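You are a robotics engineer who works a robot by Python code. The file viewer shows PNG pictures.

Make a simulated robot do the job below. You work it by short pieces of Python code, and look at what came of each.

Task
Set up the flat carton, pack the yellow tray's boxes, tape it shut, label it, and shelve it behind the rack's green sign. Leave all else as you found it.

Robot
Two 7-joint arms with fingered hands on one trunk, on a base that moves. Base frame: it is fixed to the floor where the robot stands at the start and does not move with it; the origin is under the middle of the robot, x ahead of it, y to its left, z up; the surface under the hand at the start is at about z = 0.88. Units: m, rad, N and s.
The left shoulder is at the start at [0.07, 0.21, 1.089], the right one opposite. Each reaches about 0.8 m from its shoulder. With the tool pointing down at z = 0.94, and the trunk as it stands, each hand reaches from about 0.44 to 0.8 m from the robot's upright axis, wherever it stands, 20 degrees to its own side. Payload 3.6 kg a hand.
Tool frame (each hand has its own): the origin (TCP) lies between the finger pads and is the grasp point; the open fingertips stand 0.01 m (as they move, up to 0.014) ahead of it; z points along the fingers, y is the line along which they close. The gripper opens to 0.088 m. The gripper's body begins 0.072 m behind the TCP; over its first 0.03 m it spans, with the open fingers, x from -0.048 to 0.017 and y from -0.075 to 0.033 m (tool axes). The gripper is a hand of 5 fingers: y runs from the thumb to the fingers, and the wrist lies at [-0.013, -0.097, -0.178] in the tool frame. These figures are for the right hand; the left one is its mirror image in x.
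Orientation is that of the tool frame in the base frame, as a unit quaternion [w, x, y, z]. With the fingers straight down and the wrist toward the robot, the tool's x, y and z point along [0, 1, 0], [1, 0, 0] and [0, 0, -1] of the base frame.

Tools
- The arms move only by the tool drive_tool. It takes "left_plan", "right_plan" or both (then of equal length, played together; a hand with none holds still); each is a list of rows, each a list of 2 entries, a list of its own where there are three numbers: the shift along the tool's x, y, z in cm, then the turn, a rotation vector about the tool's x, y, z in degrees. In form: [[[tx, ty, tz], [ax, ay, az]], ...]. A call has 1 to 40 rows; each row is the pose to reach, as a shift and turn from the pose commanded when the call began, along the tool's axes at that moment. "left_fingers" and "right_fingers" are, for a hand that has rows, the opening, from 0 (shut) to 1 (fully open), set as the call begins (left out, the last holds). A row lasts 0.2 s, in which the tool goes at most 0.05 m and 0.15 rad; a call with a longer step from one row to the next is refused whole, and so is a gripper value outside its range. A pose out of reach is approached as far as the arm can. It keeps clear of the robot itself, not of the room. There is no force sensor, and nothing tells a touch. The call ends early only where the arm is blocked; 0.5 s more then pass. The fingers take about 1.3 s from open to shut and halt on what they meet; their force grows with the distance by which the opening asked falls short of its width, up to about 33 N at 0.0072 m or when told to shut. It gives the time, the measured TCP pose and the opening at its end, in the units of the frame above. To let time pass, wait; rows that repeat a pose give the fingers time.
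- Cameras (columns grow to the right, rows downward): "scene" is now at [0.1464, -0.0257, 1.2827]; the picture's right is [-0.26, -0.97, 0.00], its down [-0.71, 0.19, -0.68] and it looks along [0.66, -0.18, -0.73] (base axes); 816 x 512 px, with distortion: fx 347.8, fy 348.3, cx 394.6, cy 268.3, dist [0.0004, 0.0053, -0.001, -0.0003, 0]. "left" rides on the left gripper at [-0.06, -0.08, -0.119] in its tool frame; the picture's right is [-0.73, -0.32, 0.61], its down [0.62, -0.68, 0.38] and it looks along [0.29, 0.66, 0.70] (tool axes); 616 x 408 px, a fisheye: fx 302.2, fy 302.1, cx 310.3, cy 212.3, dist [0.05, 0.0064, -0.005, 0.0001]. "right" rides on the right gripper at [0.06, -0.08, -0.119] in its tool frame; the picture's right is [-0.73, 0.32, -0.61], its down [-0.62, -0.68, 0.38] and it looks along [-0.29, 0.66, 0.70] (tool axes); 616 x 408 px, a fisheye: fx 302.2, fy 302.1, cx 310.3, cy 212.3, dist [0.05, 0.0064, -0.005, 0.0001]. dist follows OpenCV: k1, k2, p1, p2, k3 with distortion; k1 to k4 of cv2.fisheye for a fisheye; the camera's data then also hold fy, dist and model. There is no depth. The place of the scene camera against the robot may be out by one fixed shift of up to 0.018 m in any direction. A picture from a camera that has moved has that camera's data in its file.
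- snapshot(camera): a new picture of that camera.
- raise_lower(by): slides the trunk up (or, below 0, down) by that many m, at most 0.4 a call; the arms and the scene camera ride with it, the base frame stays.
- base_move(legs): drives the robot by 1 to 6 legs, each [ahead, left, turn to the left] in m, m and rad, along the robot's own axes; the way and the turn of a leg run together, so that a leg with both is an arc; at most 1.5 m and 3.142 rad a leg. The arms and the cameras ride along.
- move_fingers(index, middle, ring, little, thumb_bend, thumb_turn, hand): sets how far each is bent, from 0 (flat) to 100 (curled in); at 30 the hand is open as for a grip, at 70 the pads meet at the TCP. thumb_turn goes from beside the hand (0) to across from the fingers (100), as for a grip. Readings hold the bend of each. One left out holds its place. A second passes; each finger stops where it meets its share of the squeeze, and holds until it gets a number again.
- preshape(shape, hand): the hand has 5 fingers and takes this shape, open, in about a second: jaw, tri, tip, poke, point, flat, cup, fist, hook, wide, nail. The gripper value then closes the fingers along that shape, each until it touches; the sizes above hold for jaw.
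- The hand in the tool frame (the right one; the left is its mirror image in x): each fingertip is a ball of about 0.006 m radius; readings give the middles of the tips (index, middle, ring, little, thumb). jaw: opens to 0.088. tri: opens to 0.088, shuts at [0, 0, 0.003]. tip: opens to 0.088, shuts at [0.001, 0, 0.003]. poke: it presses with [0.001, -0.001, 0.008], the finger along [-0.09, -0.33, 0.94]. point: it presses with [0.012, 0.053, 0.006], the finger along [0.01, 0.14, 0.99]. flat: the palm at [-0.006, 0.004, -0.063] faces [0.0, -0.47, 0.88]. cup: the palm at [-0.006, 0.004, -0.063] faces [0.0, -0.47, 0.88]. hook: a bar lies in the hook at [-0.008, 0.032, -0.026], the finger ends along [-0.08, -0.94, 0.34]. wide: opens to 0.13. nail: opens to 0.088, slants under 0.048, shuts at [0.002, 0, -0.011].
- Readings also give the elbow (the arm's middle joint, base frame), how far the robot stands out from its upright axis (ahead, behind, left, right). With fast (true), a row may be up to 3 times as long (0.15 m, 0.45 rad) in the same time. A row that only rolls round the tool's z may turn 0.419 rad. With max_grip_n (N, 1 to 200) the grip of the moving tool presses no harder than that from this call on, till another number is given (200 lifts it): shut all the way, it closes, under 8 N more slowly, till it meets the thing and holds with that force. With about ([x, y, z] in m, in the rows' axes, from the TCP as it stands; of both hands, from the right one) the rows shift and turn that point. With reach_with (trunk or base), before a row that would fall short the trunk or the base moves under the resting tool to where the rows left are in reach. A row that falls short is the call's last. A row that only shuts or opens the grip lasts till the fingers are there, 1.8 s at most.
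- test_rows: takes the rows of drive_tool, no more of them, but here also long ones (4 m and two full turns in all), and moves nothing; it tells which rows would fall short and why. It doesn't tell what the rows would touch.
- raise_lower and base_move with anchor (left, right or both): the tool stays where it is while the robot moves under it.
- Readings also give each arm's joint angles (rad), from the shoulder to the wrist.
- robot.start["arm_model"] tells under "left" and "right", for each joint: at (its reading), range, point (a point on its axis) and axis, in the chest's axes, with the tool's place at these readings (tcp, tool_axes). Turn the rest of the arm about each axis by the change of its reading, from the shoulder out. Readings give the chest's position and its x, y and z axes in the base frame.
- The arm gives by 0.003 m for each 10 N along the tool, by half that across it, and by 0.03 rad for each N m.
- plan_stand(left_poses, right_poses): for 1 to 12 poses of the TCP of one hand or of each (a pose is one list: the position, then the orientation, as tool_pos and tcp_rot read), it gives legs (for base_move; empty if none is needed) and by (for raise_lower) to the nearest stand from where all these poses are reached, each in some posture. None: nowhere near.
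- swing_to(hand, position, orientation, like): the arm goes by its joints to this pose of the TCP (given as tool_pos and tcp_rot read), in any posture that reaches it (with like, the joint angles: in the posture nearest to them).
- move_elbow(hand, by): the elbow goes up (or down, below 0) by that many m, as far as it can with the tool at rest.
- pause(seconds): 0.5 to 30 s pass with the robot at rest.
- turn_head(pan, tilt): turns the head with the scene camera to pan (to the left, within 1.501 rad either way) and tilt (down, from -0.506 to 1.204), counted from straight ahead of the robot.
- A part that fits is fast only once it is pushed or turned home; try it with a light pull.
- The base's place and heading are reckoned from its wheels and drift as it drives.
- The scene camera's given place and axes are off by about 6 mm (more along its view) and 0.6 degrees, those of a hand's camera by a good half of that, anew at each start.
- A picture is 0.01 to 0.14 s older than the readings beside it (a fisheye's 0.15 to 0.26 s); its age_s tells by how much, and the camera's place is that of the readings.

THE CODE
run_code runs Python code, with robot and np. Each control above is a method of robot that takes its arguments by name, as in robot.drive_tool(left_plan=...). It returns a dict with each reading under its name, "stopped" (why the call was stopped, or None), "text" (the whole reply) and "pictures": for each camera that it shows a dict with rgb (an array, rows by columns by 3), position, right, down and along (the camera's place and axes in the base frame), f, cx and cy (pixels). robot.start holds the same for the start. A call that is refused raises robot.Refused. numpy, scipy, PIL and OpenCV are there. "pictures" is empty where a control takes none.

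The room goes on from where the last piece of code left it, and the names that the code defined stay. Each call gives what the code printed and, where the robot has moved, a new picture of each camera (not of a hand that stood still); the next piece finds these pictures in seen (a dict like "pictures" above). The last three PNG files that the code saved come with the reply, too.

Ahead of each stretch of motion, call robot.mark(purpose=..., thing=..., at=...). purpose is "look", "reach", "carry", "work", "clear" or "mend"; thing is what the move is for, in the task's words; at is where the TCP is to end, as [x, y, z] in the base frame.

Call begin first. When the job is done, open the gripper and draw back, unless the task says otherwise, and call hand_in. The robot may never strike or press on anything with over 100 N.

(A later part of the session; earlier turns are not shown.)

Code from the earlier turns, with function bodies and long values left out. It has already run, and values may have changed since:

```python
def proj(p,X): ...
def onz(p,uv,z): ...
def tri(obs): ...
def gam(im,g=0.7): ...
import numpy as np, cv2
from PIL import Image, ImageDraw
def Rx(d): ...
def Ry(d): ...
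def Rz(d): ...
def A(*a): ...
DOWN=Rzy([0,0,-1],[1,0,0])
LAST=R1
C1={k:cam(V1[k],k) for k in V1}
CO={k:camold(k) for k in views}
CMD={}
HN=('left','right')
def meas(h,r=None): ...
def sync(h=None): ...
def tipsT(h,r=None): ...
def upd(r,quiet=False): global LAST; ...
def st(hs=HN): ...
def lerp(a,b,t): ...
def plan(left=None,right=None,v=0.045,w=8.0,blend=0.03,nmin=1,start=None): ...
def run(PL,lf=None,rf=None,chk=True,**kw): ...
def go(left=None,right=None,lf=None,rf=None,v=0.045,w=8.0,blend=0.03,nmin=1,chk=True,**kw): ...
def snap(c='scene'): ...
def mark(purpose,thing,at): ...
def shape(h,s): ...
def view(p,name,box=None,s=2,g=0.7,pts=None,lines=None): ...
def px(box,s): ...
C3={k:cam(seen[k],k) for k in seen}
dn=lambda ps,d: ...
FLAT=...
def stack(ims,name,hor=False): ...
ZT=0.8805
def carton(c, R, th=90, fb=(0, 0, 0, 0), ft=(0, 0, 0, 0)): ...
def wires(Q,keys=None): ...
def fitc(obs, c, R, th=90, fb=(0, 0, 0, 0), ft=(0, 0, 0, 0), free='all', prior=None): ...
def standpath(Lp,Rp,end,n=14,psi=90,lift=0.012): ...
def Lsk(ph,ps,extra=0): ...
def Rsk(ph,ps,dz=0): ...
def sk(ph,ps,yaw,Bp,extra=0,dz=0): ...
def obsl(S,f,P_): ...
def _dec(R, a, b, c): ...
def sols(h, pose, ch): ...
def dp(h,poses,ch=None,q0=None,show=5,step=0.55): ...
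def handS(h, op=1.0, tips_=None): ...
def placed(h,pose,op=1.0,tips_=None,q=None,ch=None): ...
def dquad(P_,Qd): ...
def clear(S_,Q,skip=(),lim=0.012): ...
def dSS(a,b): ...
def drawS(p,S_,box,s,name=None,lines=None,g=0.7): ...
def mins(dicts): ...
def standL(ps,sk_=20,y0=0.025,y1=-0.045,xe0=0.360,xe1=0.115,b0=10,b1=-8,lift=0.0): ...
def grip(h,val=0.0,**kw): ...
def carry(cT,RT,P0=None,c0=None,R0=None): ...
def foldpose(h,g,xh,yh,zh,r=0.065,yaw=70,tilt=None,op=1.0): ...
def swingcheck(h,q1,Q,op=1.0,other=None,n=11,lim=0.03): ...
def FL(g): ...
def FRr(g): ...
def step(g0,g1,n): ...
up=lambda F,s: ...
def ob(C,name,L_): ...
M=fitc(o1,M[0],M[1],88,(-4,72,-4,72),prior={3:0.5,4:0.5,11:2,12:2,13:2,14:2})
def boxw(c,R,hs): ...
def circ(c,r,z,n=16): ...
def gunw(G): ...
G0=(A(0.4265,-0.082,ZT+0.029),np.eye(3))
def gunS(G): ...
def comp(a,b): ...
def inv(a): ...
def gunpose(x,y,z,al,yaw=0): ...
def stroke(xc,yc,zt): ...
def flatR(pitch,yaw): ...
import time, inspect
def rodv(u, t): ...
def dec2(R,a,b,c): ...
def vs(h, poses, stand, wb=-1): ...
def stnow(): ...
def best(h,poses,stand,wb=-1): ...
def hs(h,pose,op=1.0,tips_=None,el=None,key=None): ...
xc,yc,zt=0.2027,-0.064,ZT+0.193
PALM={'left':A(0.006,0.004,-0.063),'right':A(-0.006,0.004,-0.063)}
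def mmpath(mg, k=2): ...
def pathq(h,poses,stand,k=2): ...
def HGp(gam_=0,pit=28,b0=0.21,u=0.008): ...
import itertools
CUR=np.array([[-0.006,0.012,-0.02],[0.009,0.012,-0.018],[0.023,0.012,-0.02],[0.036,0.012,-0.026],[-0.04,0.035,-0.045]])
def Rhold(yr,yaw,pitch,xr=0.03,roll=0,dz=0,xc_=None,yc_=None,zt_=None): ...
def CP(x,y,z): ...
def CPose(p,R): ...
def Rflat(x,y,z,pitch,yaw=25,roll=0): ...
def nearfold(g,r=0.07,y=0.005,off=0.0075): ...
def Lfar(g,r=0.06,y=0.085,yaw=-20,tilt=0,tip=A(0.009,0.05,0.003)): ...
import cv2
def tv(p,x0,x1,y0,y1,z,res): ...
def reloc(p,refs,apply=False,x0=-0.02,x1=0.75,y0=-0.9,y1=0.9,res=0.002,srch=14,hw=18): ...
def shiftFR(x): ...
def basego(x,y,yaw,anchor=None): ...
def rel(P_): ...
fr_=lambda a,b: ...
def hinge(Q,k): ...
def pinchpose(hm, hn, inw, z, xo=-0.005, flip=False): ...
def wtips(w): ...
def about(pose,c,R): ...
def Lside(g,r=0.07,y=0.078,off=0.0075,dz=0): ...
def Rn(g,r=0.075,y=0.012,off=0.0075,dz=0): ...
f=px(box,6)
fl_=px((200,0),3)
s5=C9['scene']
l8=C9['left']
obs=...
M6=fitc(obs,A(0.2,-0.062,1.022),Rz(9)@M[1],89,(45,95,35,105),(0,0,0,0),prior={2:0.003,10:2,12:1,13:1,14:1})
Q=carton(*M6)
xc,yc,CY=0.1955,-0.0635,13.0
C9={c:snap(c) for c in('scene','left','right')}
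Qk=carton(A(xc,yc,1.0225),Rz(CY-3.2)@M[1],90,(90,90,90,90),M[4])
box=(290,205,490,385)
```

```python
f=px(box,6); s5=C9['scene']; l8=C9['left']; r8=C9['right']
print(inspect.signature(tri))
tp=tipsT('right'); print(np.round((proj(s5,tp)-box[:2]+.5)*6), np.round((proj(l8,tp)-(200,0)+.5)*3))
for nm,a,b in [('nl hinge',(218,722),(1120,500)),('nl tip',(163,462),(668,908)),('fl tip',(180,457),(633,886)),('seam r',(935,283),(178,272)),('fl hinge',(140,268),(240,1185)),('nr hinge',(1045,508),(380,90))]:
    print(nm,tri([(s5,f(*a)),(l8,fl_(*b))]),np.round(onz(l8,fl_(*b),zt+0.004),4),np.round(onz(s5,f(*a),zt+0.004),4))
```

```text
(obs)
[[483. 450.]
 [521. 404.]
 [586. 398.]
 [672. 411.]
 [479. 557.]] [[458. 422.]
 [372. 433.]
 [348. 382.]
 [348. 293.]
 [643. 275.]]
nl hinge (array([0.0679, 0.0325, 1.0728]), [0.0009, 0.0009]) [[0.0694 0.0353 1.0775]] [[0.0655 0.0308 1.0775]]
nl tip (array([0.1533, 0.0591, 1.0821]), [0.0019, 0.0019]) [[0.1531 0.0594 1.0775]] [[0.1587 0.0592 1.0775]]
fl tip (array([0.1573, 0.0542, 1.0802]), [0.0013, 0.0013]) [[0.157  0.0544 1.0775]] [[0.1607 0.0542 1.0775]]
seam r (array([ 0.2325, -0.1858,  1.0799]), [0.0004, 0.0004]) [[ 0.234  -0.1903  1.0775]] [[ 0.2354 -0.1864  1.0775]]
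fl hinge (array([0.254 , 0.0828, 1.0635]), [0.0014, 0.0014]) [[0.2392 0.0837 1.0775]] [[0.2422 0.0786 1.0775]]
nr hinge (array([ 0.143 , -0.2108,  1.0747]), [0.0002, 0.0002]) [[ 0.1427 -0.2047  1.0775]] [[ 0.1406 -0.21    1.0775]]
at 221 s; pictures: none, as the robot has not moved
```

```python
xc,yc,CY,zt=0.194,-0.065,17.7,1.078
def GP(y,z,al,x=0): return (CP(x,y,z),Rz(CY)@Rx(al)@Ry(-90))
WSTR=[(-0.16,-0.05,88),(-0.143,-0.05,88),(-0.143,-0.025,87),(-0.143,-0.002,86),(-0.139,0.008,84),(-0.13,0.0115,82),(-0.1,0.0115,76),(-0.07,0.0115,70),(-0.035,0.0115,63),(0,0.0115,57),(0.04,0.0115,50),(0.085,0.0115,43),(0.13,0.0115,38),(0.143,-0.002,38),(0.143,-0.025,38),(0.143,-0.05,38),(0.143,-0.05,50),(0.143,-0.05,62)]
GS=[GP(*w_) for w_ in WSTR]; H=HGp(-10,24,0.215); PS=[comp(G,H) for G in GS]; PK=comp(G0,H)
QC=carton(A(xc,yc,1.025),Rz(CY-3.2)@M[1],90,(90,90,90,90),(0,0,0,0))
for stand in [(-0.38,-0.05,-23,1.1),(-0.38,-0.05,-23,1.16),(-0.38,-0.05,-23,1.22),(-0.38,-0.05,-23,1.3)]:
    m,q,mg,el,w=pathq('left',PS,stand); qk,mk,ek,wk=best('left',[PK],stand); print(stand,round(m,2),'pick',np.round(mk,2),np.round(qk,2),np.round(ek,2),'elbow min z',el[:,2].min().round(2))
    for hp in [Rflat(0.028,0.015,0.004,7,20),Rflat(0.028,0.015,0.004,7,15),Rflat(-0.05,0.0,0.004,12,15)]:
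        qr,mr,er,wr=best('right',[hp],stand); SR=hs('right',hp,1.0,FLAT['right'],er[0],'flat')
        print('  R',np.round(qr[0],2),np.round(mr,2),[dSS(hs('left',PS[k],1.0,CUR,el[k],'cur'),SR)[0] for k in (0,1,3,5,7,9,11)])
print(np.round(mg,2)); print(clear(hs('left',PK,1.0,CUR,ek[0],'cur'),QC,lim=0.06))
```

```text
(-0.38, -0.05, -23, 1.1) 0.17 pick [0.77] [[ 0.94  0.72 -0.5   0.85  0.73 -0.61  0.11]] [[0.03 0.21 0.98]] elbow min z 0.86
  R [ 1.75  0.22 -1.57  1.65  1.23 -0.68  0.62] [0.62] [0.052, 0.05, 0.087, 0.094, 0.101, 0.128, 0.187]
  R [ 1.76  0.2  -1.57  1.69  1.09 -0.76  0.82] [0.6] [0.056, 0.053, 0.09, 0.095, 0.096, 0.124, 0.183]
  R [ 1.84  0.39 -1.57  1.98  1.19 -0.86  0.87] [0.53] [0.075, 0.074, 0.115, 0.123, 0.117, 0.147, 0.21]
(-0.38, -0.05, -23, 1.16) 0.13 pick [0.4] [[ 0.94  0.28  0.63  0.68  0.22 -0.65 -0.67]] [[0.03 0.11 1.01]] elbow min z 0.9
  R [ 1.59  0.22 -1.57  1.68  1.04 -0.67  0.66] [0.62] [0.052, 0.05, 0.087, 0.094, 0.101, 0.128, 0.187]
  R [ 1.59  0.2  -1.57  1.72  0.9  -0.76  0.85] [0.6] [0.056, 0.053, 0.09, 0.095, 0.096, 0.124, 0.183]
  R [ 1.65  0.39 -1.57  2.02  0.98 -0.88  0.91] [0.49] [0.075, 0.074, 0.115, 0.123, 0.117, 0.147, 0.21]
(-0.38, -0.05, -23, 1.22) 0.13 pick [-0.11] [[ 0.98  0.36  0.58  0.33  0.45 -0.4  -0.88]] [[0.04 0.13 1.08]] elbow min z 0.93
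  R [ 1.42  0.22 -1.57  1.66  0.88 -0.65  0.67] [0.62] [0.052, 0.05, 0.087, 0.094, 0.101, 0.128, 0.187]
  R [ 1.42  0.2  -1.57  1.7   0.73 -0.74  0.85] [0.6] [0.056, 0.053, 0.09, 0.095, 0.096, 0.124, 0.183]
  R [ 1.46  0.39 -1.57  2.02  0.79 -0.89  0.9 ] [0.5] [0.075, 0.074, 0.115, 0.118, 0.105, 0.143, 0.21]
(-0.38, -0.05, -23, 1.3) 0.18 pick [-0.98] [[ 0.86  0.33  0.58  0.33  0.73 -0.32 -1.11]] [[0.02 0.13 1.13]] elbow min z 1.0
  R [ 1.22  0.2  -1.57  1.58  0.71 -0.58  0.62] [0.61] [0.052, 0.05, 0.087, 0.094, 0.101, 0.128, 0.187]
  R [ 1.21  0.18 -1.57  1.62  0.55 -0.68  0.81] [0.59] [0.056, 0.053, 0.09, 0.095, 0.096, 0.124, 0.183]
  R [ 1.21  0.39 -1.57  1.95  0.58 -0.84  0.84] [0.56] [0.075, 0.074, 0.115, 0.119, 0.116, 0.147, 0.21]
[0.71 0.7  0.69 0.64 0.59 0.53 0.48 0.35 0.25 0.19 0.18 0.21 0.3  0.34 0.37 0.23 0.31 0.21]
{('w0', 'forearm'): 0.053, ('b0', 'forearm'): 0.045, ('w2', 'forearm'): 0.025, ('b2', 'forearm'): 0.036, ('t2', 'forearm'): 0.043, ('w3', 'forearm'): 0.025, ('b3', 'forearm'): 0.032, ('t3', 'forearm'): 0.04, ('table', 'middle'): 0.002}
at 221 s; pictures: none, as the robot has not moved
```

```python
def vs2(h,poses,stand):
    q,mg,el,w=vs(h,poses,stand); dz=np.hypot(np.maximum(-el[...,0],0),np.maximum(el[...,2]-ZT,0))-0.06
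    return q,np.minimum(mg,dz*10),el,w
def pathq(h,poses,stand,k=2):
    q,mg,el,w=vs2(h,poses,stand); idx,m=mmpath(mg,k); n=np.arange(len(idx)); return m,q[n,idx],mg[n,idx],el[n,idx],w
RH=[Rflat(0.028,0.015,0.004,7,17),Rflat(-0.05,0.0,0.004,12,17)]
out=[]
for stand in itertools.product([-0.5,-0.46,-0.42,-0.39,-0.36,-0.33],[-0.2,-0.15,-0.1,-0.05,0],[-30,-23,-15,-7,0,10],[1.05,1.1,1.18,1.26,1.34]):
    m=pathq('left',PS,stand)[0]
    if m<0.2: continue
    out.append((round(m,2),round(best('left',[PK],stand)[1][0],2),round(best('right',RH,stand)[1].min(),2),stand))
for key in (lambda x:-min(x[:3]),lambda x:-min(x[0],x[2])):
    out.sort(key=key); print()
    for o in out[:10]: print(str(o).replace('np.float64',''))
print([str(o).replace('np.float64','') for o in out if o[3][2]==-23 and o[3][1]==-0.05][:8])
```

```text
((0.4), (0.52), (0.46), (-0.36, -0.15, -15, 1.05))
((0.41), (0.87), (0.39), (-0.33, -0.2, -15, 1.05))
((0.35), (0.55), (0.45), (-0.39, -0.1, -23, 1.05))
((0.36), (0.91), (0.35), (-0.36, -0.15, -23, 1.05))
((0.46), (0.37), (0.33), (-0.33, -0.2, -7, 1.05))
((0.37), (0.67), (0.33), (-0.33, -0.15, -7, 1.05))
((0.32), (0.34), (0.47), (-0.36, -0.15, -15, 1.1))
((0.31), (0.4), (0.34), (-0.42, -0.05, -30, 1.05))
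((0.31), (0.72), (0.39), (-0.33, -0.2, -15, 1.1))
((0.31), (0.99), (0.44), (-0.33, -0.15, -15, 1.05))

((0.63), (-2.66), (0.58), (-0.46, -0.15, -7, 1.1))
((0.6), (-3.08), (0.58), (-0.46, -0.15, -7, 1.18))
((0.57), (-3.56), (0.66), (-0.46, -0.1, -7, 1.26))
((0.61), (-1.69), (0.56), (-0.42, -0.15, -7, 1.1))
((0.55), (-2.93), (0.63), (-0.46, -0.1, -7, 1.18))
((0.65), (-1.53), (0.54), (-0.42, -0.15, -7, 1.05))
((0.56), (-2.13), (0.54), (-0.42, -0.15, -7, 1.18))
((0.55), (-3.46), (0.54), (-0.46, -0.2, 0, 1.1))
((0.56), (-0.79), (0.53), (-0.39, -0.15, -7, 1.05))
((0.53), (-1.36), (0.57), (-0.42, -0.1, -7, 1.05))
['((0.45), (-1.2), (0.43), (-0.46, -0.05, -23, 1.1))', '((0.42), (-1.65), (0.44), (-0.46, -0.05, -23, 1.18))', '((0.44), (-2.33), (0.42), (-0.46, -0.05, -23, 1.26))', '((0.46), (-1.03), (0.41), (-0.46, -0.05, -23, 1.05))', '((0.45), (-3.21), (0.37), (-0.46, -0.05, -23, 1.34))', '((0.34), (-2.34), (0.49), (-0.42, -0.05, -23, 1.34))', '((0.33), (-0.04), (0.51), (-0.42, -0.05, -23, 1.05))', '((0.31), (-0.21), (0.53), (-0.42, -0.05, -23, 1.1))']
at 221 s; pictures: none, as the robot has not moved
```

```python
RHOLD=Rflat(0.026,0.012,0.0,6,18)
print(dSS(placed('left',meas('left'),tips_=LAST['left_fingertips']),placed('right',RHOLD,tips_=LAST['right_fingertips'])))
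mark('work','long flaps of the carton',RHOLD[0])
go(right=[Rflat(0.018,0.014,0.003,7,17),RHOLD],v=0.014,blend=0.005); st(); print(rel(tipsT('left')),rel(tipsT('right')))
view(snap('left'),'b.png',(200,0,616,408),2.5,0.55);
```

```text
(0.028, 'middle', 'index')
left p [0.2008 0.0222 1.0835] err mm [-1.6 -0.1  1. ] deg [0.  0.  0.3] w 0.0 bend [72.0, 72.0, 71.0, 71.0, 76.0, 100.0] 
   q [0.873, 1.166, -1.096, 1.67, 1.658, -0.864, -0.632] elbow [-0.021  0.319  1.315]
right p [ 0.1475 -0.0809  1.0318] err mm [-0.2  1.8  1.3] deg [ 0.2 -0.5  0.1] w 0.0001 bend [0.0, 1.0, 0.0, 0.0, 70.0, 0.0] 
   q [0.972, 0.152, -1.553, 1.391, 0.449, -0.433, 0.635] elbow [-0.174 -0.387  1.224]
chest [-0.3814 -0.0495  1.3976] t 223.1
[[0.0277 0.0845 0.0043]
 [0.0422 0.0788 0.0045]
 [0.056  0.0768 0.0064]
 [0.0675 0.0752 0.016 ]
 [0.0345 0.079  0.007 ]] [[ 0.0115  0.0291  0.0062]
 [ 0.025   0.0138  0.0023]
 [ 0.0249 -0.0061  0.0031]
 [ 0.0095 -0.0298  0.0071]
 [-0.0318  0.0405  0.0097]]
at 223 s; pictures: scene, right, b.png
```

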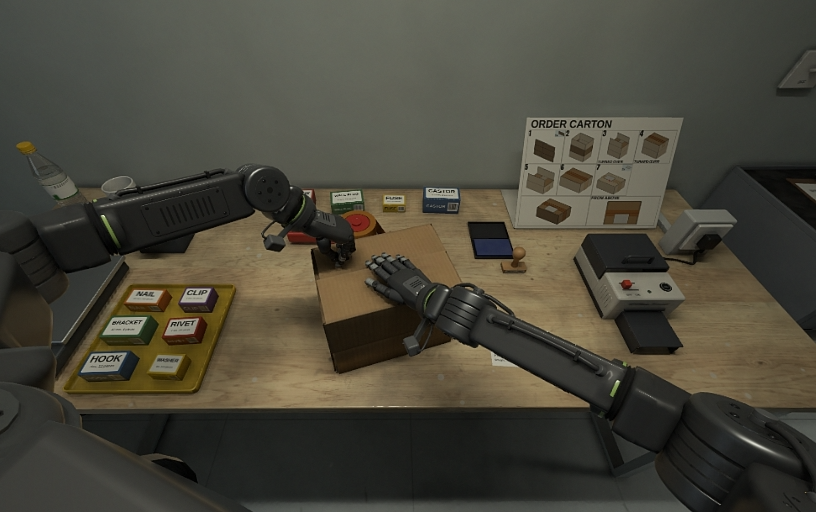

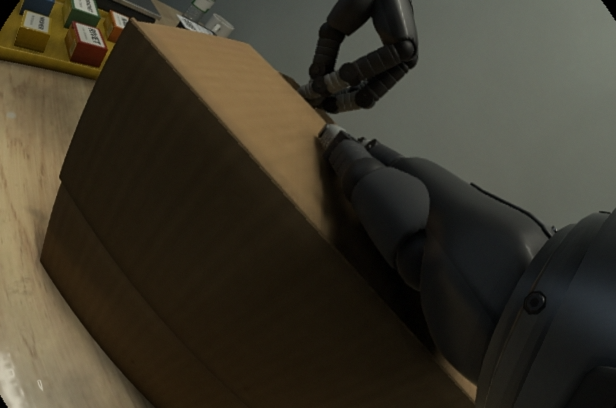

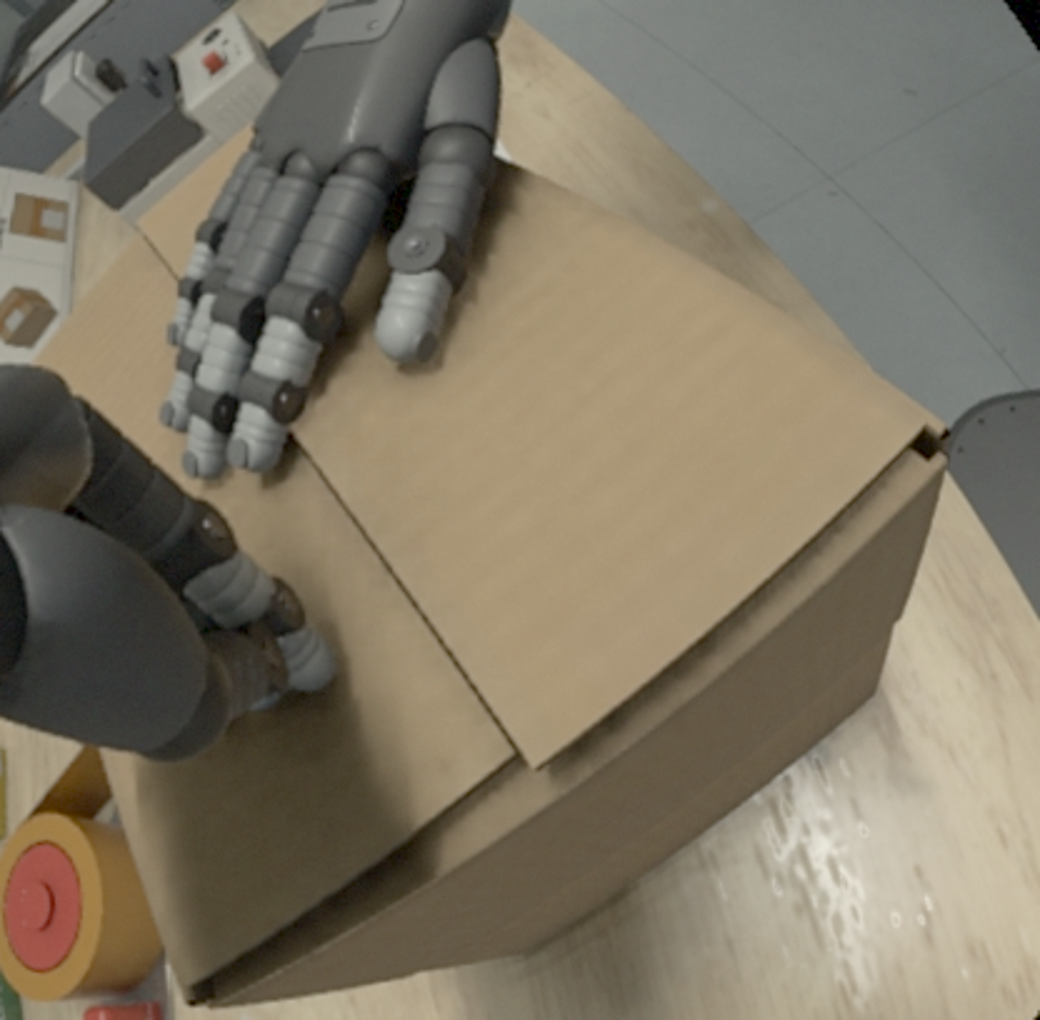

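```python
RHOLD=Rflat(0.026,0.012,-0.006,6,18)
Lpre=(A(0.35,0.19,1.11),PK[1]); print(np.round(PK[0],3))
PL=plan(left=[dn(CMD['left'],A(0.01,0.015,0.05)),Lpre],blend=0.04)
n=len(PL['left']); PL['right']=[lerp(CMD['right'],RHOLD,min(1,(k+1)/2)) for k in range(n)]
q=dp('left',PL['left'],q0=LAST['left_joint angles'],show=3)
SR=placed('right',RHOLD,tips_=LAST['right_fingertips'])
print(mins([clear(placed('left',p_,tips_=wtips(0.002)),QC,lim=0.02) for p_ in PL['left'][1:]]),min(dSS(placed('left',p_,tips_=wtips(0.002)),SR) for p_ in PL['left']))
mark('reach','tape gun',Lpre[0])
run(PL); st(); print(rel(tipsT('right')))
```

```text
[0.476 0.124 0.867]
left min margin 0.44 max step 0.25 cost 1.5
   0 [ 0.95  1.18 -1.14  1.65  1.72 -0.9  -0.66] 0.52 [-0.02  0.32  1.33]
   6 [ 0.19  1.01 -0.09  1.63  1.15 -0.84 -0.24] 0.57 [-0.08  0.33  1.24]
   11 [ 0.18  0.78  0.12  1.52  0.61 -0.74  0.15] 0.68 [-0.09  0.29  1.19]
{} (0.044, 'index', 'index')
left p [0.3477 0.191  1.1106] err mm [-2.3  1.   0.6] deg [ 0.1 -0.1  0.2] w 0.0 bend [72.0, 72.0, 71.0, 71.0, 76.0, 100.0] 
   q [0.52, 1.306, -0.815, 1.539, 0.386, -0.433, 1.11] elbow [-0.059  0.352  1.32 ]
right p [ 0.1484 -0.0808  1.0274] err mm [0.6 2.  2.9] deg [ 0.7 -0.9  0.1] w 0.0807 bend [0.0, 0.0, 0.0, 0.0, 70.0, 0.0] 
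   q [0.956, 0.15, -1.548, 1.372, 0.435, -0.405, 0.632] elbow [-0.178 -0.386  1.224]
chest [-0.3802 -0.0494  1.3986] t 227.0
[[ 0.0123  0.029   0.0004]
 [ 0.0263  0.0139 -0.0003]
 [ 0.0243 -0.0053  0.0006]
 [ 0.0101 -0.0301  0.0033]
 [-0.0316  0.04    0.0057]]
at 227 s; pictures: scene, right, left
```

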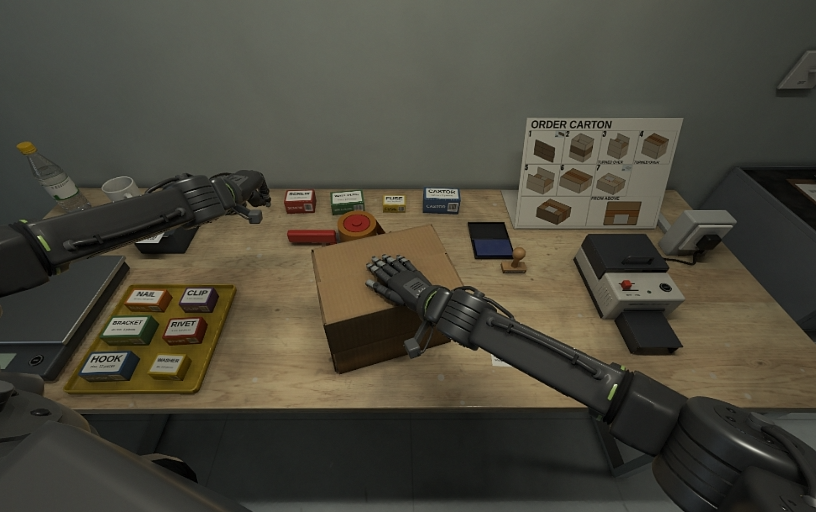

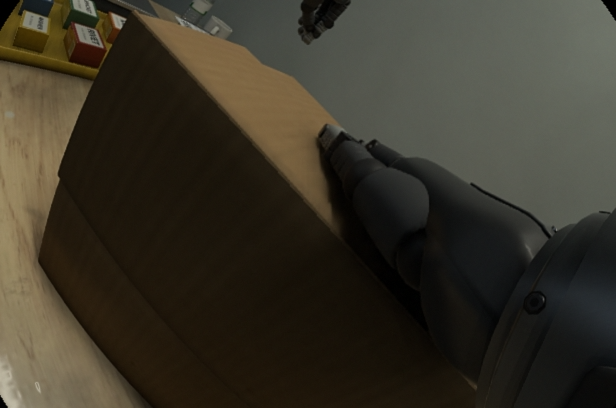

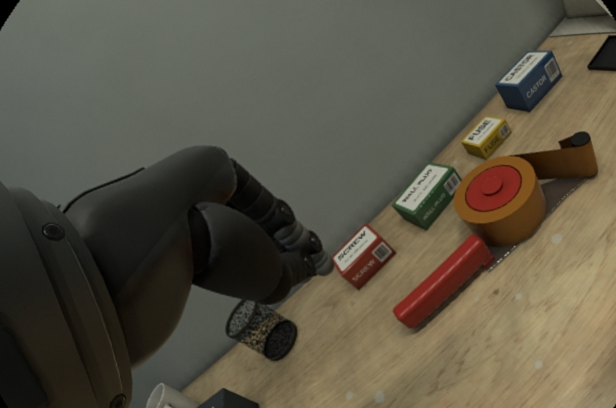

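```python
G1={c:snap(c) for c in('scene','left')}
def trunk(by,anchor=None):
    old={h:meas(h) for h in HN}
    r=upd(robot.raise_lower(by=float(by),**({'anchor':anchor} if anchor else {})))
    for h in HN:
        n=meas(h)
        if anchor not in(h,'both'): sync(h)
        else: print(h,'moved',np.round((n[0]-old[h][0])*1000,1)); CMD[h]=(CMD[h][0]+n[0]-old[h][0],n[1]@old[h][1].T@CMD[h][1])
    return r
trunk(-0.3,'both'); shape('left','hook'); upd(robot.turn_head(pan=0.5,tilt=0.6)); st(); print(rel(tipsT('right'))); print(np.round(LAST['left_fingertips'],4))
G2={c:snap(c) for c in('scene','left')}
view(G2['left'],'a.png',None,2.4,0.55,lines=gunw(G0));
```

```text
left moved [ 1.1 -1.9  0.5]
right moved [ 0.1 -0.6  0.2]
left p [0.3485 0.1889 1.1111] err mm [-2.6  0.9  0.6] deg [ 0.1 -0.1  0.2] w 0.0398 bend [59.0, 52.0, 58.0, 67.0, 75.0, 14.0] 
   q [1.215, 1.323, -0.681, 1.585, 1.061, -1.122, 0.407] elbow [-0.034  0.351  1.086]
right p [ 0.1486 -0.0809  1.0279] err mm [0.9 2.5 3.2] deg [ 0.8 -1.1 -0. ] w 0.0001 bend [0.0, 0.0, 0.0, 0.0, 32.0, 0.0] 
   q [1.55, 0.209, -1.375, 1.698, 1.035, -0.838, 0.623] elbow [-0.135 -0.424  1.097]
chest [-0.3807 -0.0502  1.0983] t 235.1
[[ 0.012   0.0288  0.0009]
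 [ 0.0276  0.0136  0.0008]
 [ 0.0248 -0.0068  0.0017]
 [ 0.0104 -0.0304  0.0037]
 [-0.0311  0.04    0.0043]]
[[-0.0074  0.0281 -0.0129]
 [ 0.0086  0.0321 -0.0084]
 [ 0.0239  0.0261 -0.0136]
 [ 0.0392  0.0189 -0.0256]
 [-0.0412  0.0407 -0.0359]]
at 235 s; pictures: scene, right, left, a.png
```

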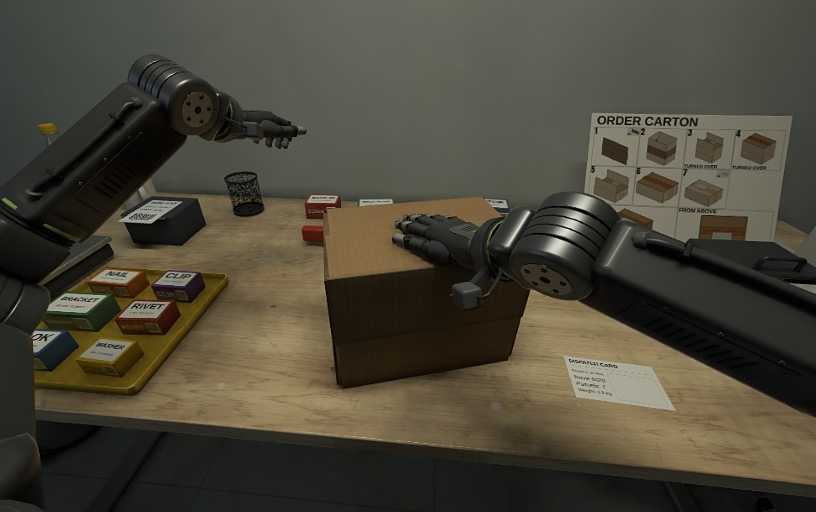

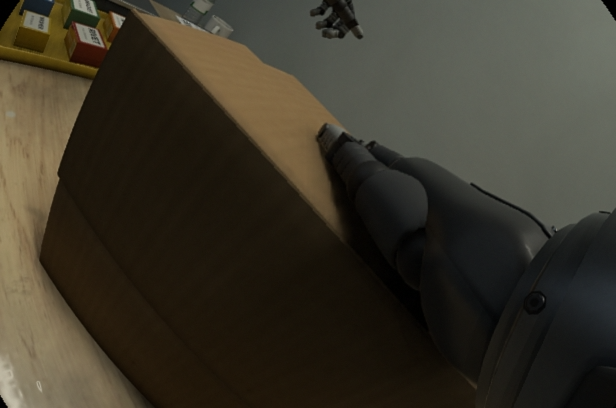

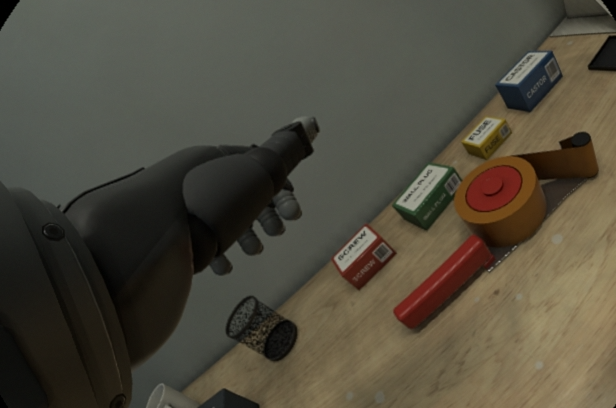

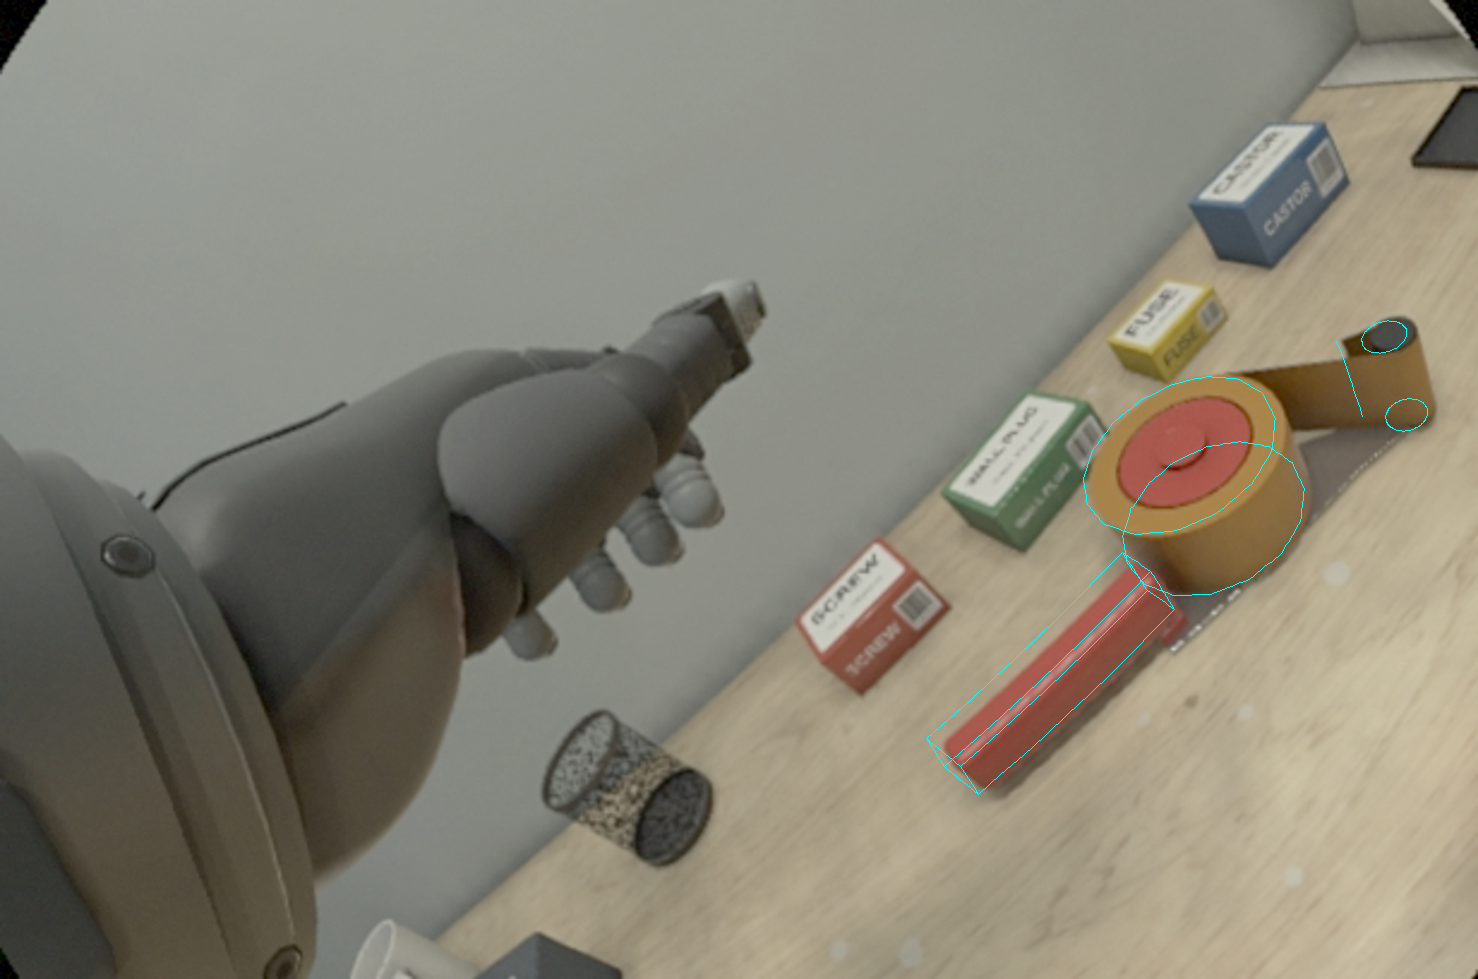

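```python
HOOK1=np.array(LAST['left_fingertips'])
def un(t): t=np.atleast_2d(t)-PALM['left']; return np.round(np.c_[t[:,0]+0.006,t@A(0,0.883,0.47),t@A(0,-0.47,0.883)],4)
sync('left')
Lab=dn(PK,A(0,0.012,0.085))
PL=plan(left=[dn(Lab,A(-0.03,0.02,0.07)),Lab],blend=0.04,v=0.035)
q=dp('left',PL['left'],q0=LAST['left_joint angles'],show=3)
print(mins([clear(placed('left',p_,tips_=HOOK1,q=q_),QC,lim=0.04) for p_,q_ in zip(PL['left'],q)]))
mark('reach','tape gun',Lab[0])
run(PL,lf=0.0); st(); HOOK0=np.array(LAST['left_fingertips']); print(un(HOOK1)); print(un(HOOK0))
G3={c:snap(c) for c in('scene','left')}
view(G3['left'],'a.png',None,2.4,0.55,lines=gunw(G0));
```

```text
left min margin 0.32 max step 0.11 cost 0.5
   0 [ 1.23  1.29 -0.72  1.54  1.04 -1.09  0.4 ] 0.32 [-0.02  0.34  1.08]
   4 [ 1.11  0.95 -0.58  1.15  0.84 -0.93  0.21] 0.48 [0.03 0.27 1.03]
   7 [ 1.13  0.85 -0.71  0.94  0.86 -0.74  0.18] 0.68 [0.04 0.24 1.03]
{}
left p [0.4762 0.1392 0.9515] err mm [-0.2  2.7 -0.3] deg [ 0.1 -0.1  0.2] w 0.0001 bend [100.0, 99.0, 97.0, 96.0, 80.0, 13.0] 
   q [1.14, 0.887, -0.764, 0.962, 0.883, -0.721, 0.216] elbow [0.036 0.244 1.029]
right p [ 0.1488 -0.081   1.0278] err mm [1.  2.4 3.1] deg [ 0.8 -1.1 -0.1] w 0.0001 bend [0.0, 0.0, 1.0, 0.0, 32.0, 0.0] 
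   q [1.552, 0.209, -1.375, 1.702, 1.033, -0.84, 0.627] elbow [-0.135 -0.424  1.097]
chest [-0.3802 -0.0504  1.0983] t 237.3
[[-0.0074  0.0448  0.0329]
 [ 0.0086  0.0505  0.035 ]
 [ 0.0239  0.0427  0.0332]
 [ 0.0392  0.0307  0.026 ]
 [-0.0412  0.0451  0.0067]]
[[-0.0054  0.0057  0.0147]
 [ 0.0084  0.006   0.0143]
 [ 0.0234  0.0021  0.0148]
 [ 0.0366  0.0001  0.0121]
 [-0.0335  0.0471  0.0039]]
at 237 s; pictures: scene, left, a.png
```

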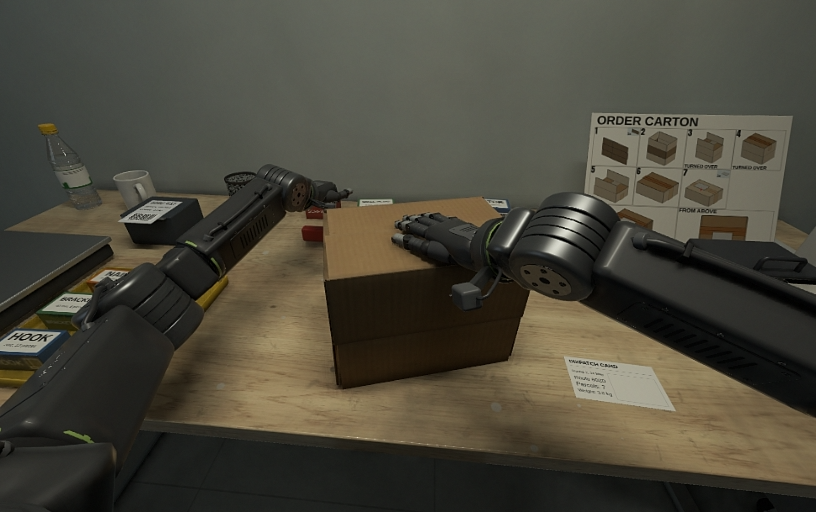

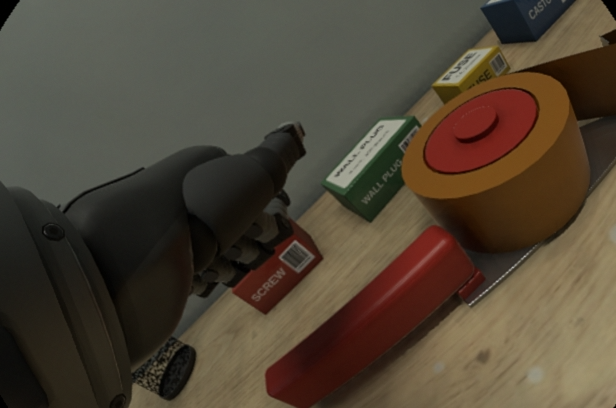

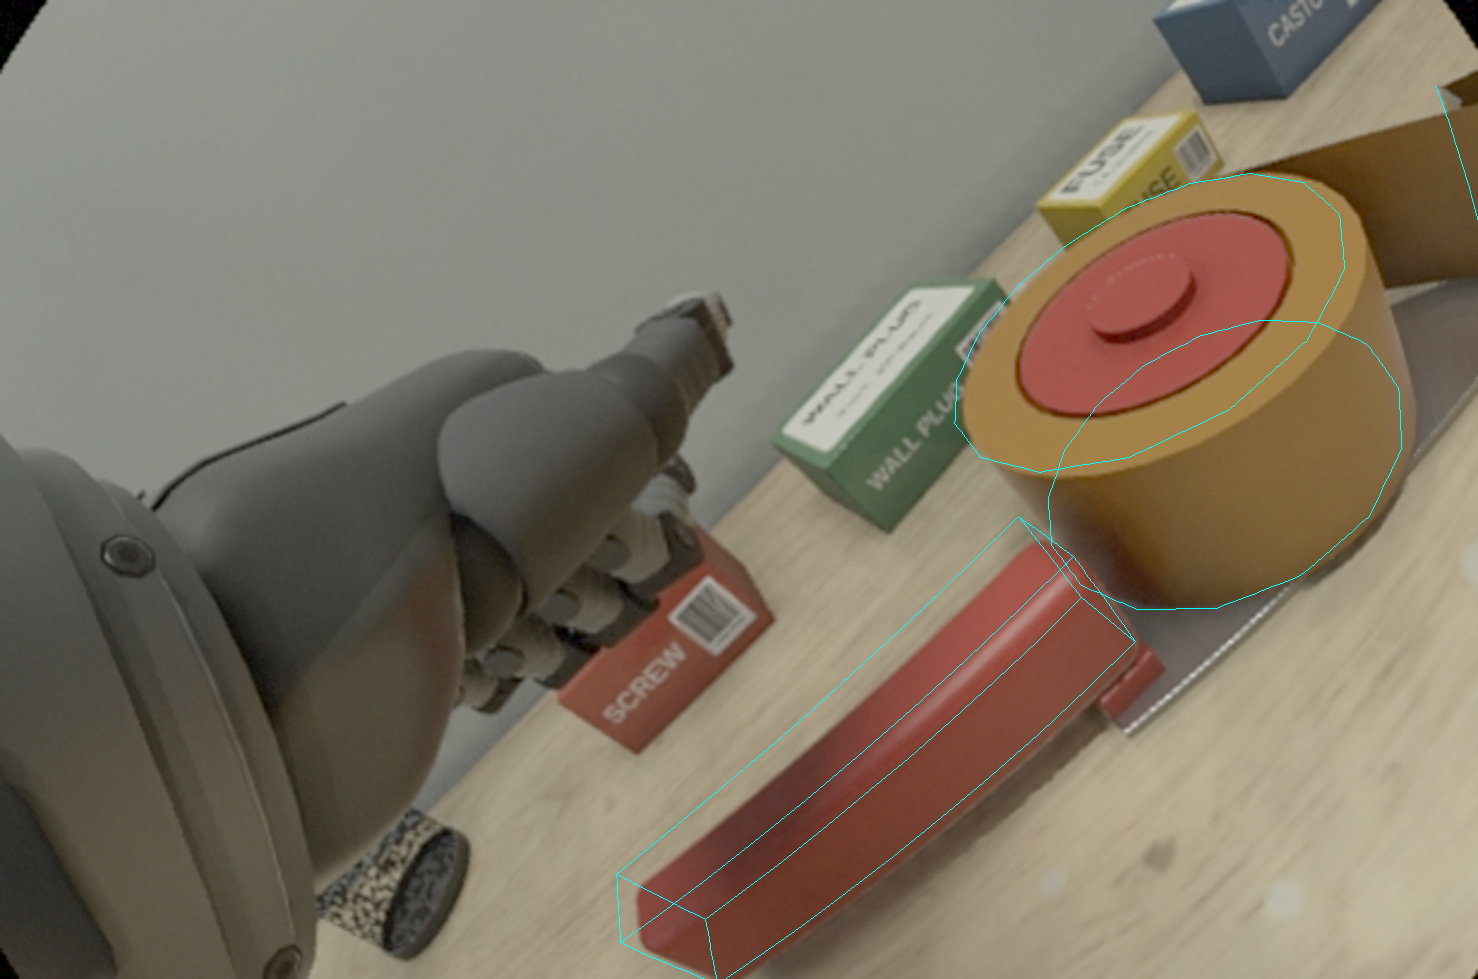

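```python
views=[('G3',G3['left']),('G2',G2['left']),('G1s',G1['scene']),('l0',CO['l0']),('C1l',C1['left']),('C3l',C3['left']),('C3r',C3['right']),('C1s',C1['scene'])]
import matplotlib; matplotlib.use('Agg')
```

```text
Traceback (most recent call last):
  File "code122", line 2, in <module>
    import matplotlib; matplotlib.use('Agg')
    ^^^^^^^^^^^^^^^^^
ModuleNotFoundError: No module named 'matplotlib'
at 237 s; pictures: none, as the robot has not moved
```

```python
views=[('G3',G3['left']),('G2',G2['left']),('G1s',G1['scene']),('l0',CO['l0']),('C1l',C1['left']),('C3l',C3['left']),('C3r',C3['right']),('C1s',C1['scene'])]
Xg,Zg=np.meshgrid(np.arange(0.43,0.49,0.00025),np.arange(ZT+0.06,ZT,-0.00025)); ims=[]; acc=[]
for nm,p_ in views:
    im=p_['rgb'].astype(np.float32); red=(im[...,0]-im[...,1])/(im[...,0]+im[...,1]+5); m=0
    for y in(0.13,0.145,0.16):
        uv=proj(p_,np.c_[Xg.ravel(),np.full(Xg.size,y),Zg.ravel()]).astype(np.float32).reshape(*Xg.shape,2); m=m+cv2.remap(red,uv[...,0],uv[...,1],cv2.INTER_LINEAR)/3
    mm=np.clip((m-0.1)/(np.percentile(m,95)-0.1),0,1); acc.append(mm)
    o=np.repeat((mm*255).astype(np.uint8)[...,None],3,2); o[::40]=(0,128,255); o[:,::40]=(0,128,255); ims.append(o)
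cols=[(255,0,0),(0,255,0),(0,0,255),(255,255,0),(255,0,255),(0,255,255),(255,128,0),(255,255,255)]
o=np.zeros((960,960,3),np.uint8); o[::160]=60; o[:,::160]=60
for mm,c in zip(acc,cols):
    b=(cv2.resize(mm,(960,960))>0.5).astype(np.uint8); o[cv2.morphologyEx(b,cv2.MORPH_GRADIENT,np.ones((2,2),np.uint8))>0]=c
Image.fromarray(o).save('a.png'); print([v[0] for v in views],cols)
```

```text
['G3', 'G2', 'G1s', 'l0', 'C1l', 'C3l', 'C3r', 'C1s'] [(255, 0, 0), (0, 255, 0), (0, 0, 255), (255, 255, 0), (255, 0, 255), (0, 255, 255), (255, 128, 0), (255, 255, 255)]
at 237 s; pictures: a.png
```

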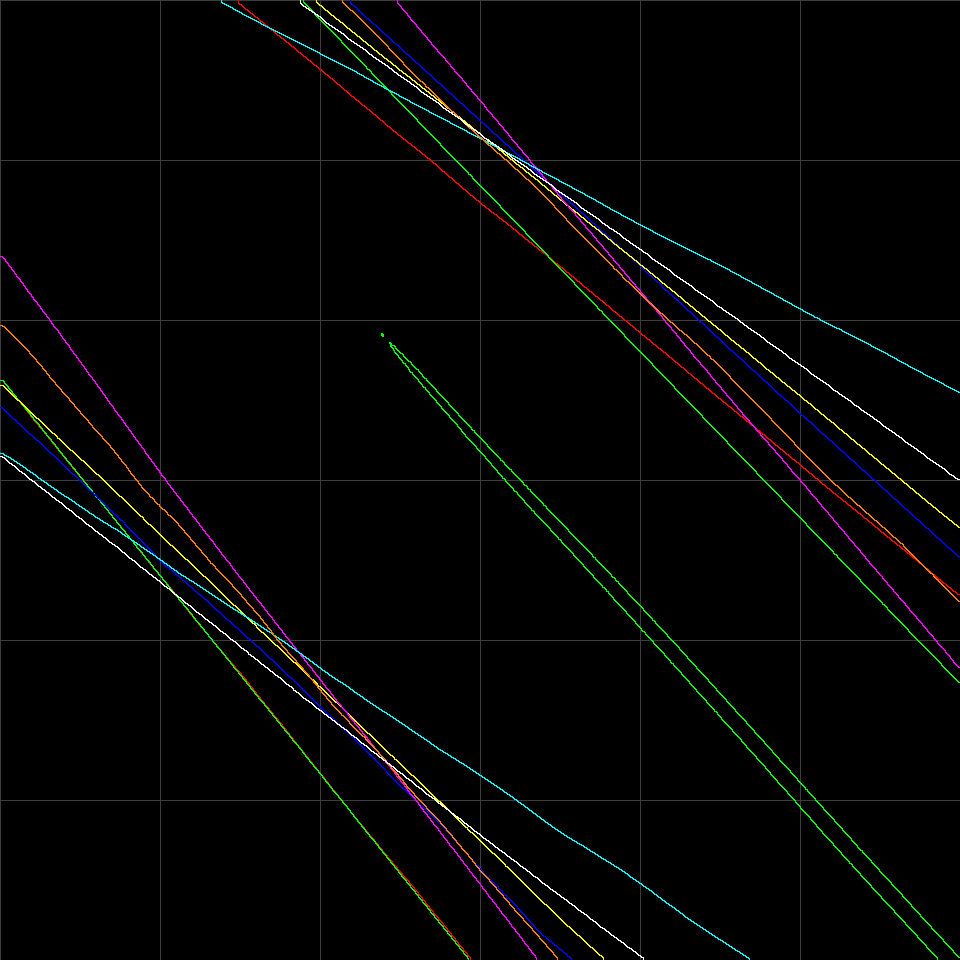

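```python
UU=A(0,0.883,0.47); NN=A(0,-0.47,0.883)
def handview(p,pose,x=-0.005,res=0.00016,u0=-0.07,u1=0.09,n0=-0.04,n1=0.09,tips_=None):
    U,N=np.meshgrid(np.arange(u0,u1,res),np.arange(n0,n1,res)); P_=A(x,0.004,-0.063)+U.ravel()[:,None]*UU+N.ravel()[:,None]*NN
    uv=proj(p,P_@pose[1].T+pose[0]).astype(np.float32).reshape(*U.shape,2); im=cv2.remap(gam(p['rgb'],0.5),uv[...,0],uv[...,1],cv2.INTER_CUBIC).copy()
    for u in np.arange(u0,u1,0.01): im[:,int(round((u-u0)/res))]=(255,0,0) if abs(u)<1e-6 else (0,160,255)
    for n in np.arange(n0,n1,0.01): im[int(round((n-n0)/res))]=(255,0,0) if abs(n)<1e-6 else (0,160,255)
    return im
def poseof(p,h='left'):
    sx=1 if h=='right' else -1; Rc_=np.array([[-0.73,0.32*sx,-0.61*sx],[-0.62*sx,-0.68,0.38],[-0.29*sx,0.66,0.70]]).T
    return None
lp=(A(0.2001,0.022,1.0864),Rz(13-90)@DOWN)
Image.fromarray(handview(C9['right'],lp)).save('a.png')
print(np.round(lp[1].T@(C9['right']['position']-lp[0]),3))
# own camera, thumb across (jaw) and hook
stack([handview(G1['left'],(A(0.3477,0.191,1.1106),PK[1]),res=0.0002),handview(G2['left'],(A(0.3485,0.1889,1.1111),PK[1]),res=0.0002)],'b.png',True)
```

```text
[-0.248  0.067 -0.035]
at 237 s; pictures: a.png, b.png
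```

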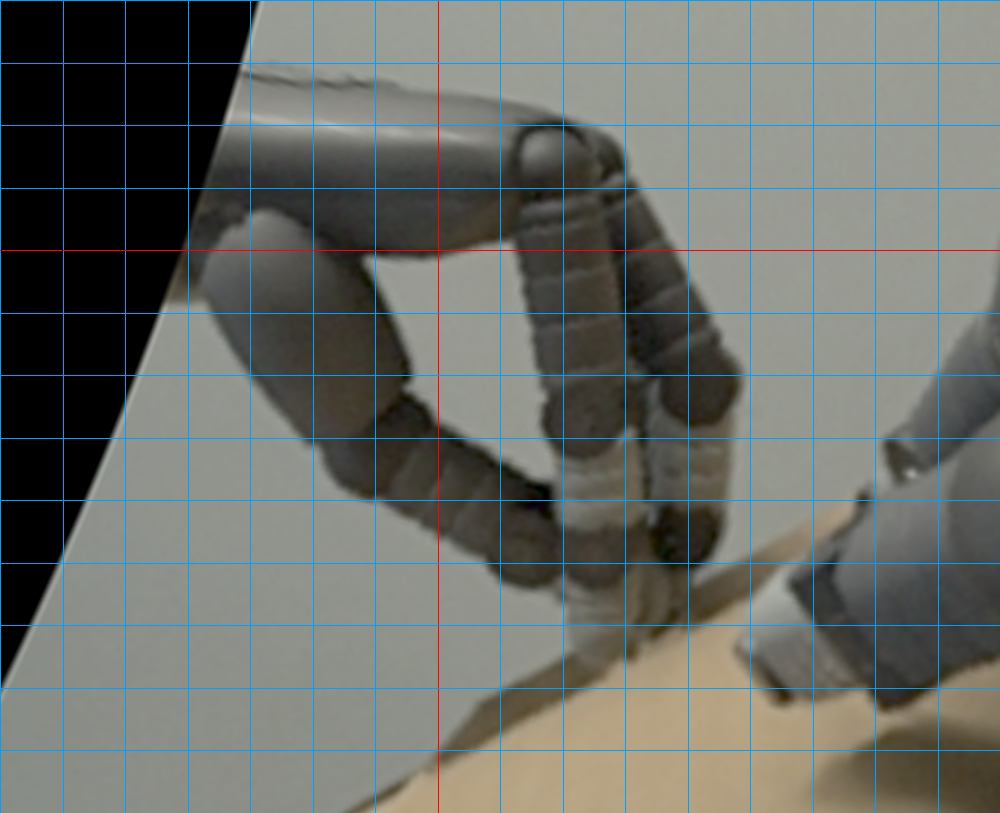

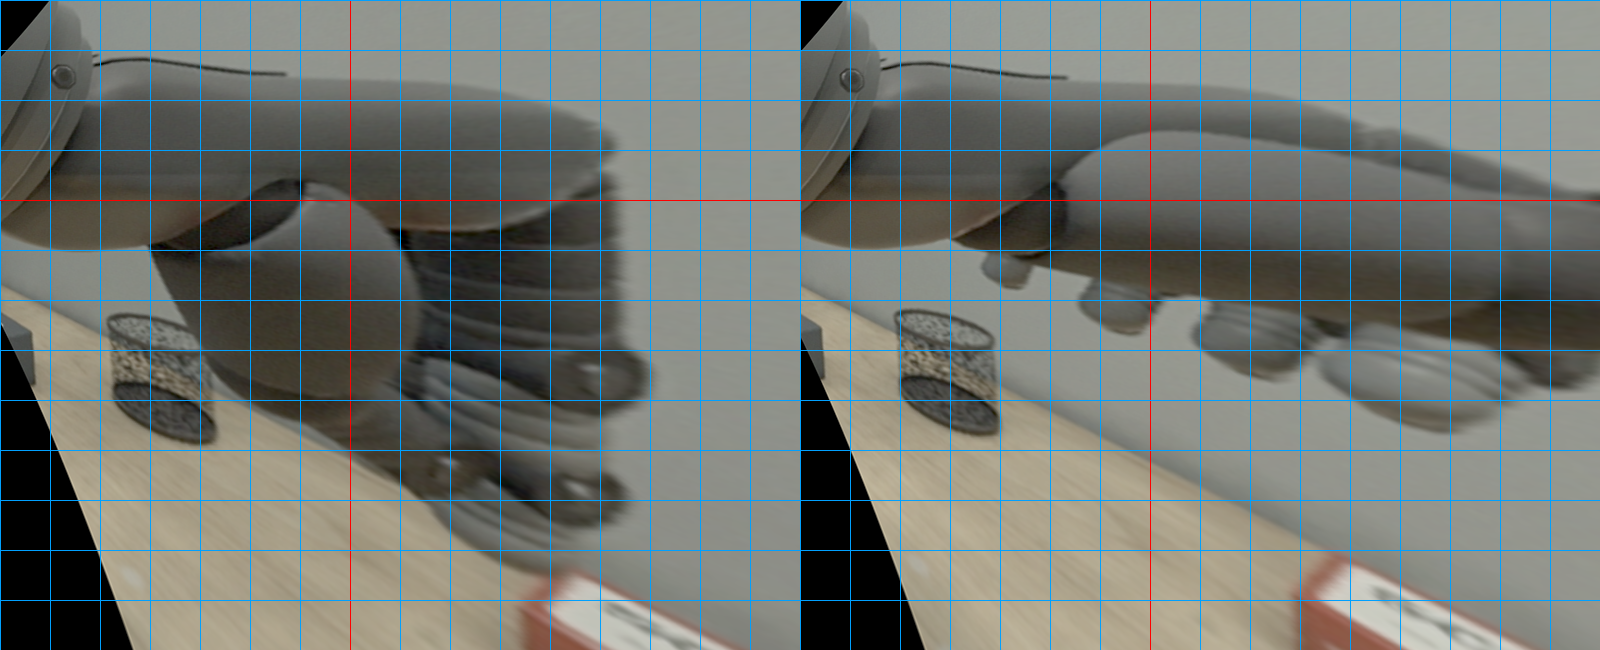

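```python
def snapavg(c,n=4):
    ps=[snap(c) for _ in range(n)]; p=dict(ps[0]); p['rgb']=np.clip(np.mean([x['rgb'] for x in ps],0),0,255).astype(np.uint8); return p
G3['left']=snapavg('left',3)
stack([view(G3['left'],None,(410,210,510,320),8,0.45),view(G3['left'],None,(250,298,350,408),8,0.45)],'a.png',True)
stack([view(G2['left'],None,(455,225,515,285),12,0.45),view(G2['left'],None,(380,285,440,345),12,0.45)],'b.png',True)
```

```text
at 237 s; pictures: a.png, b.png
```

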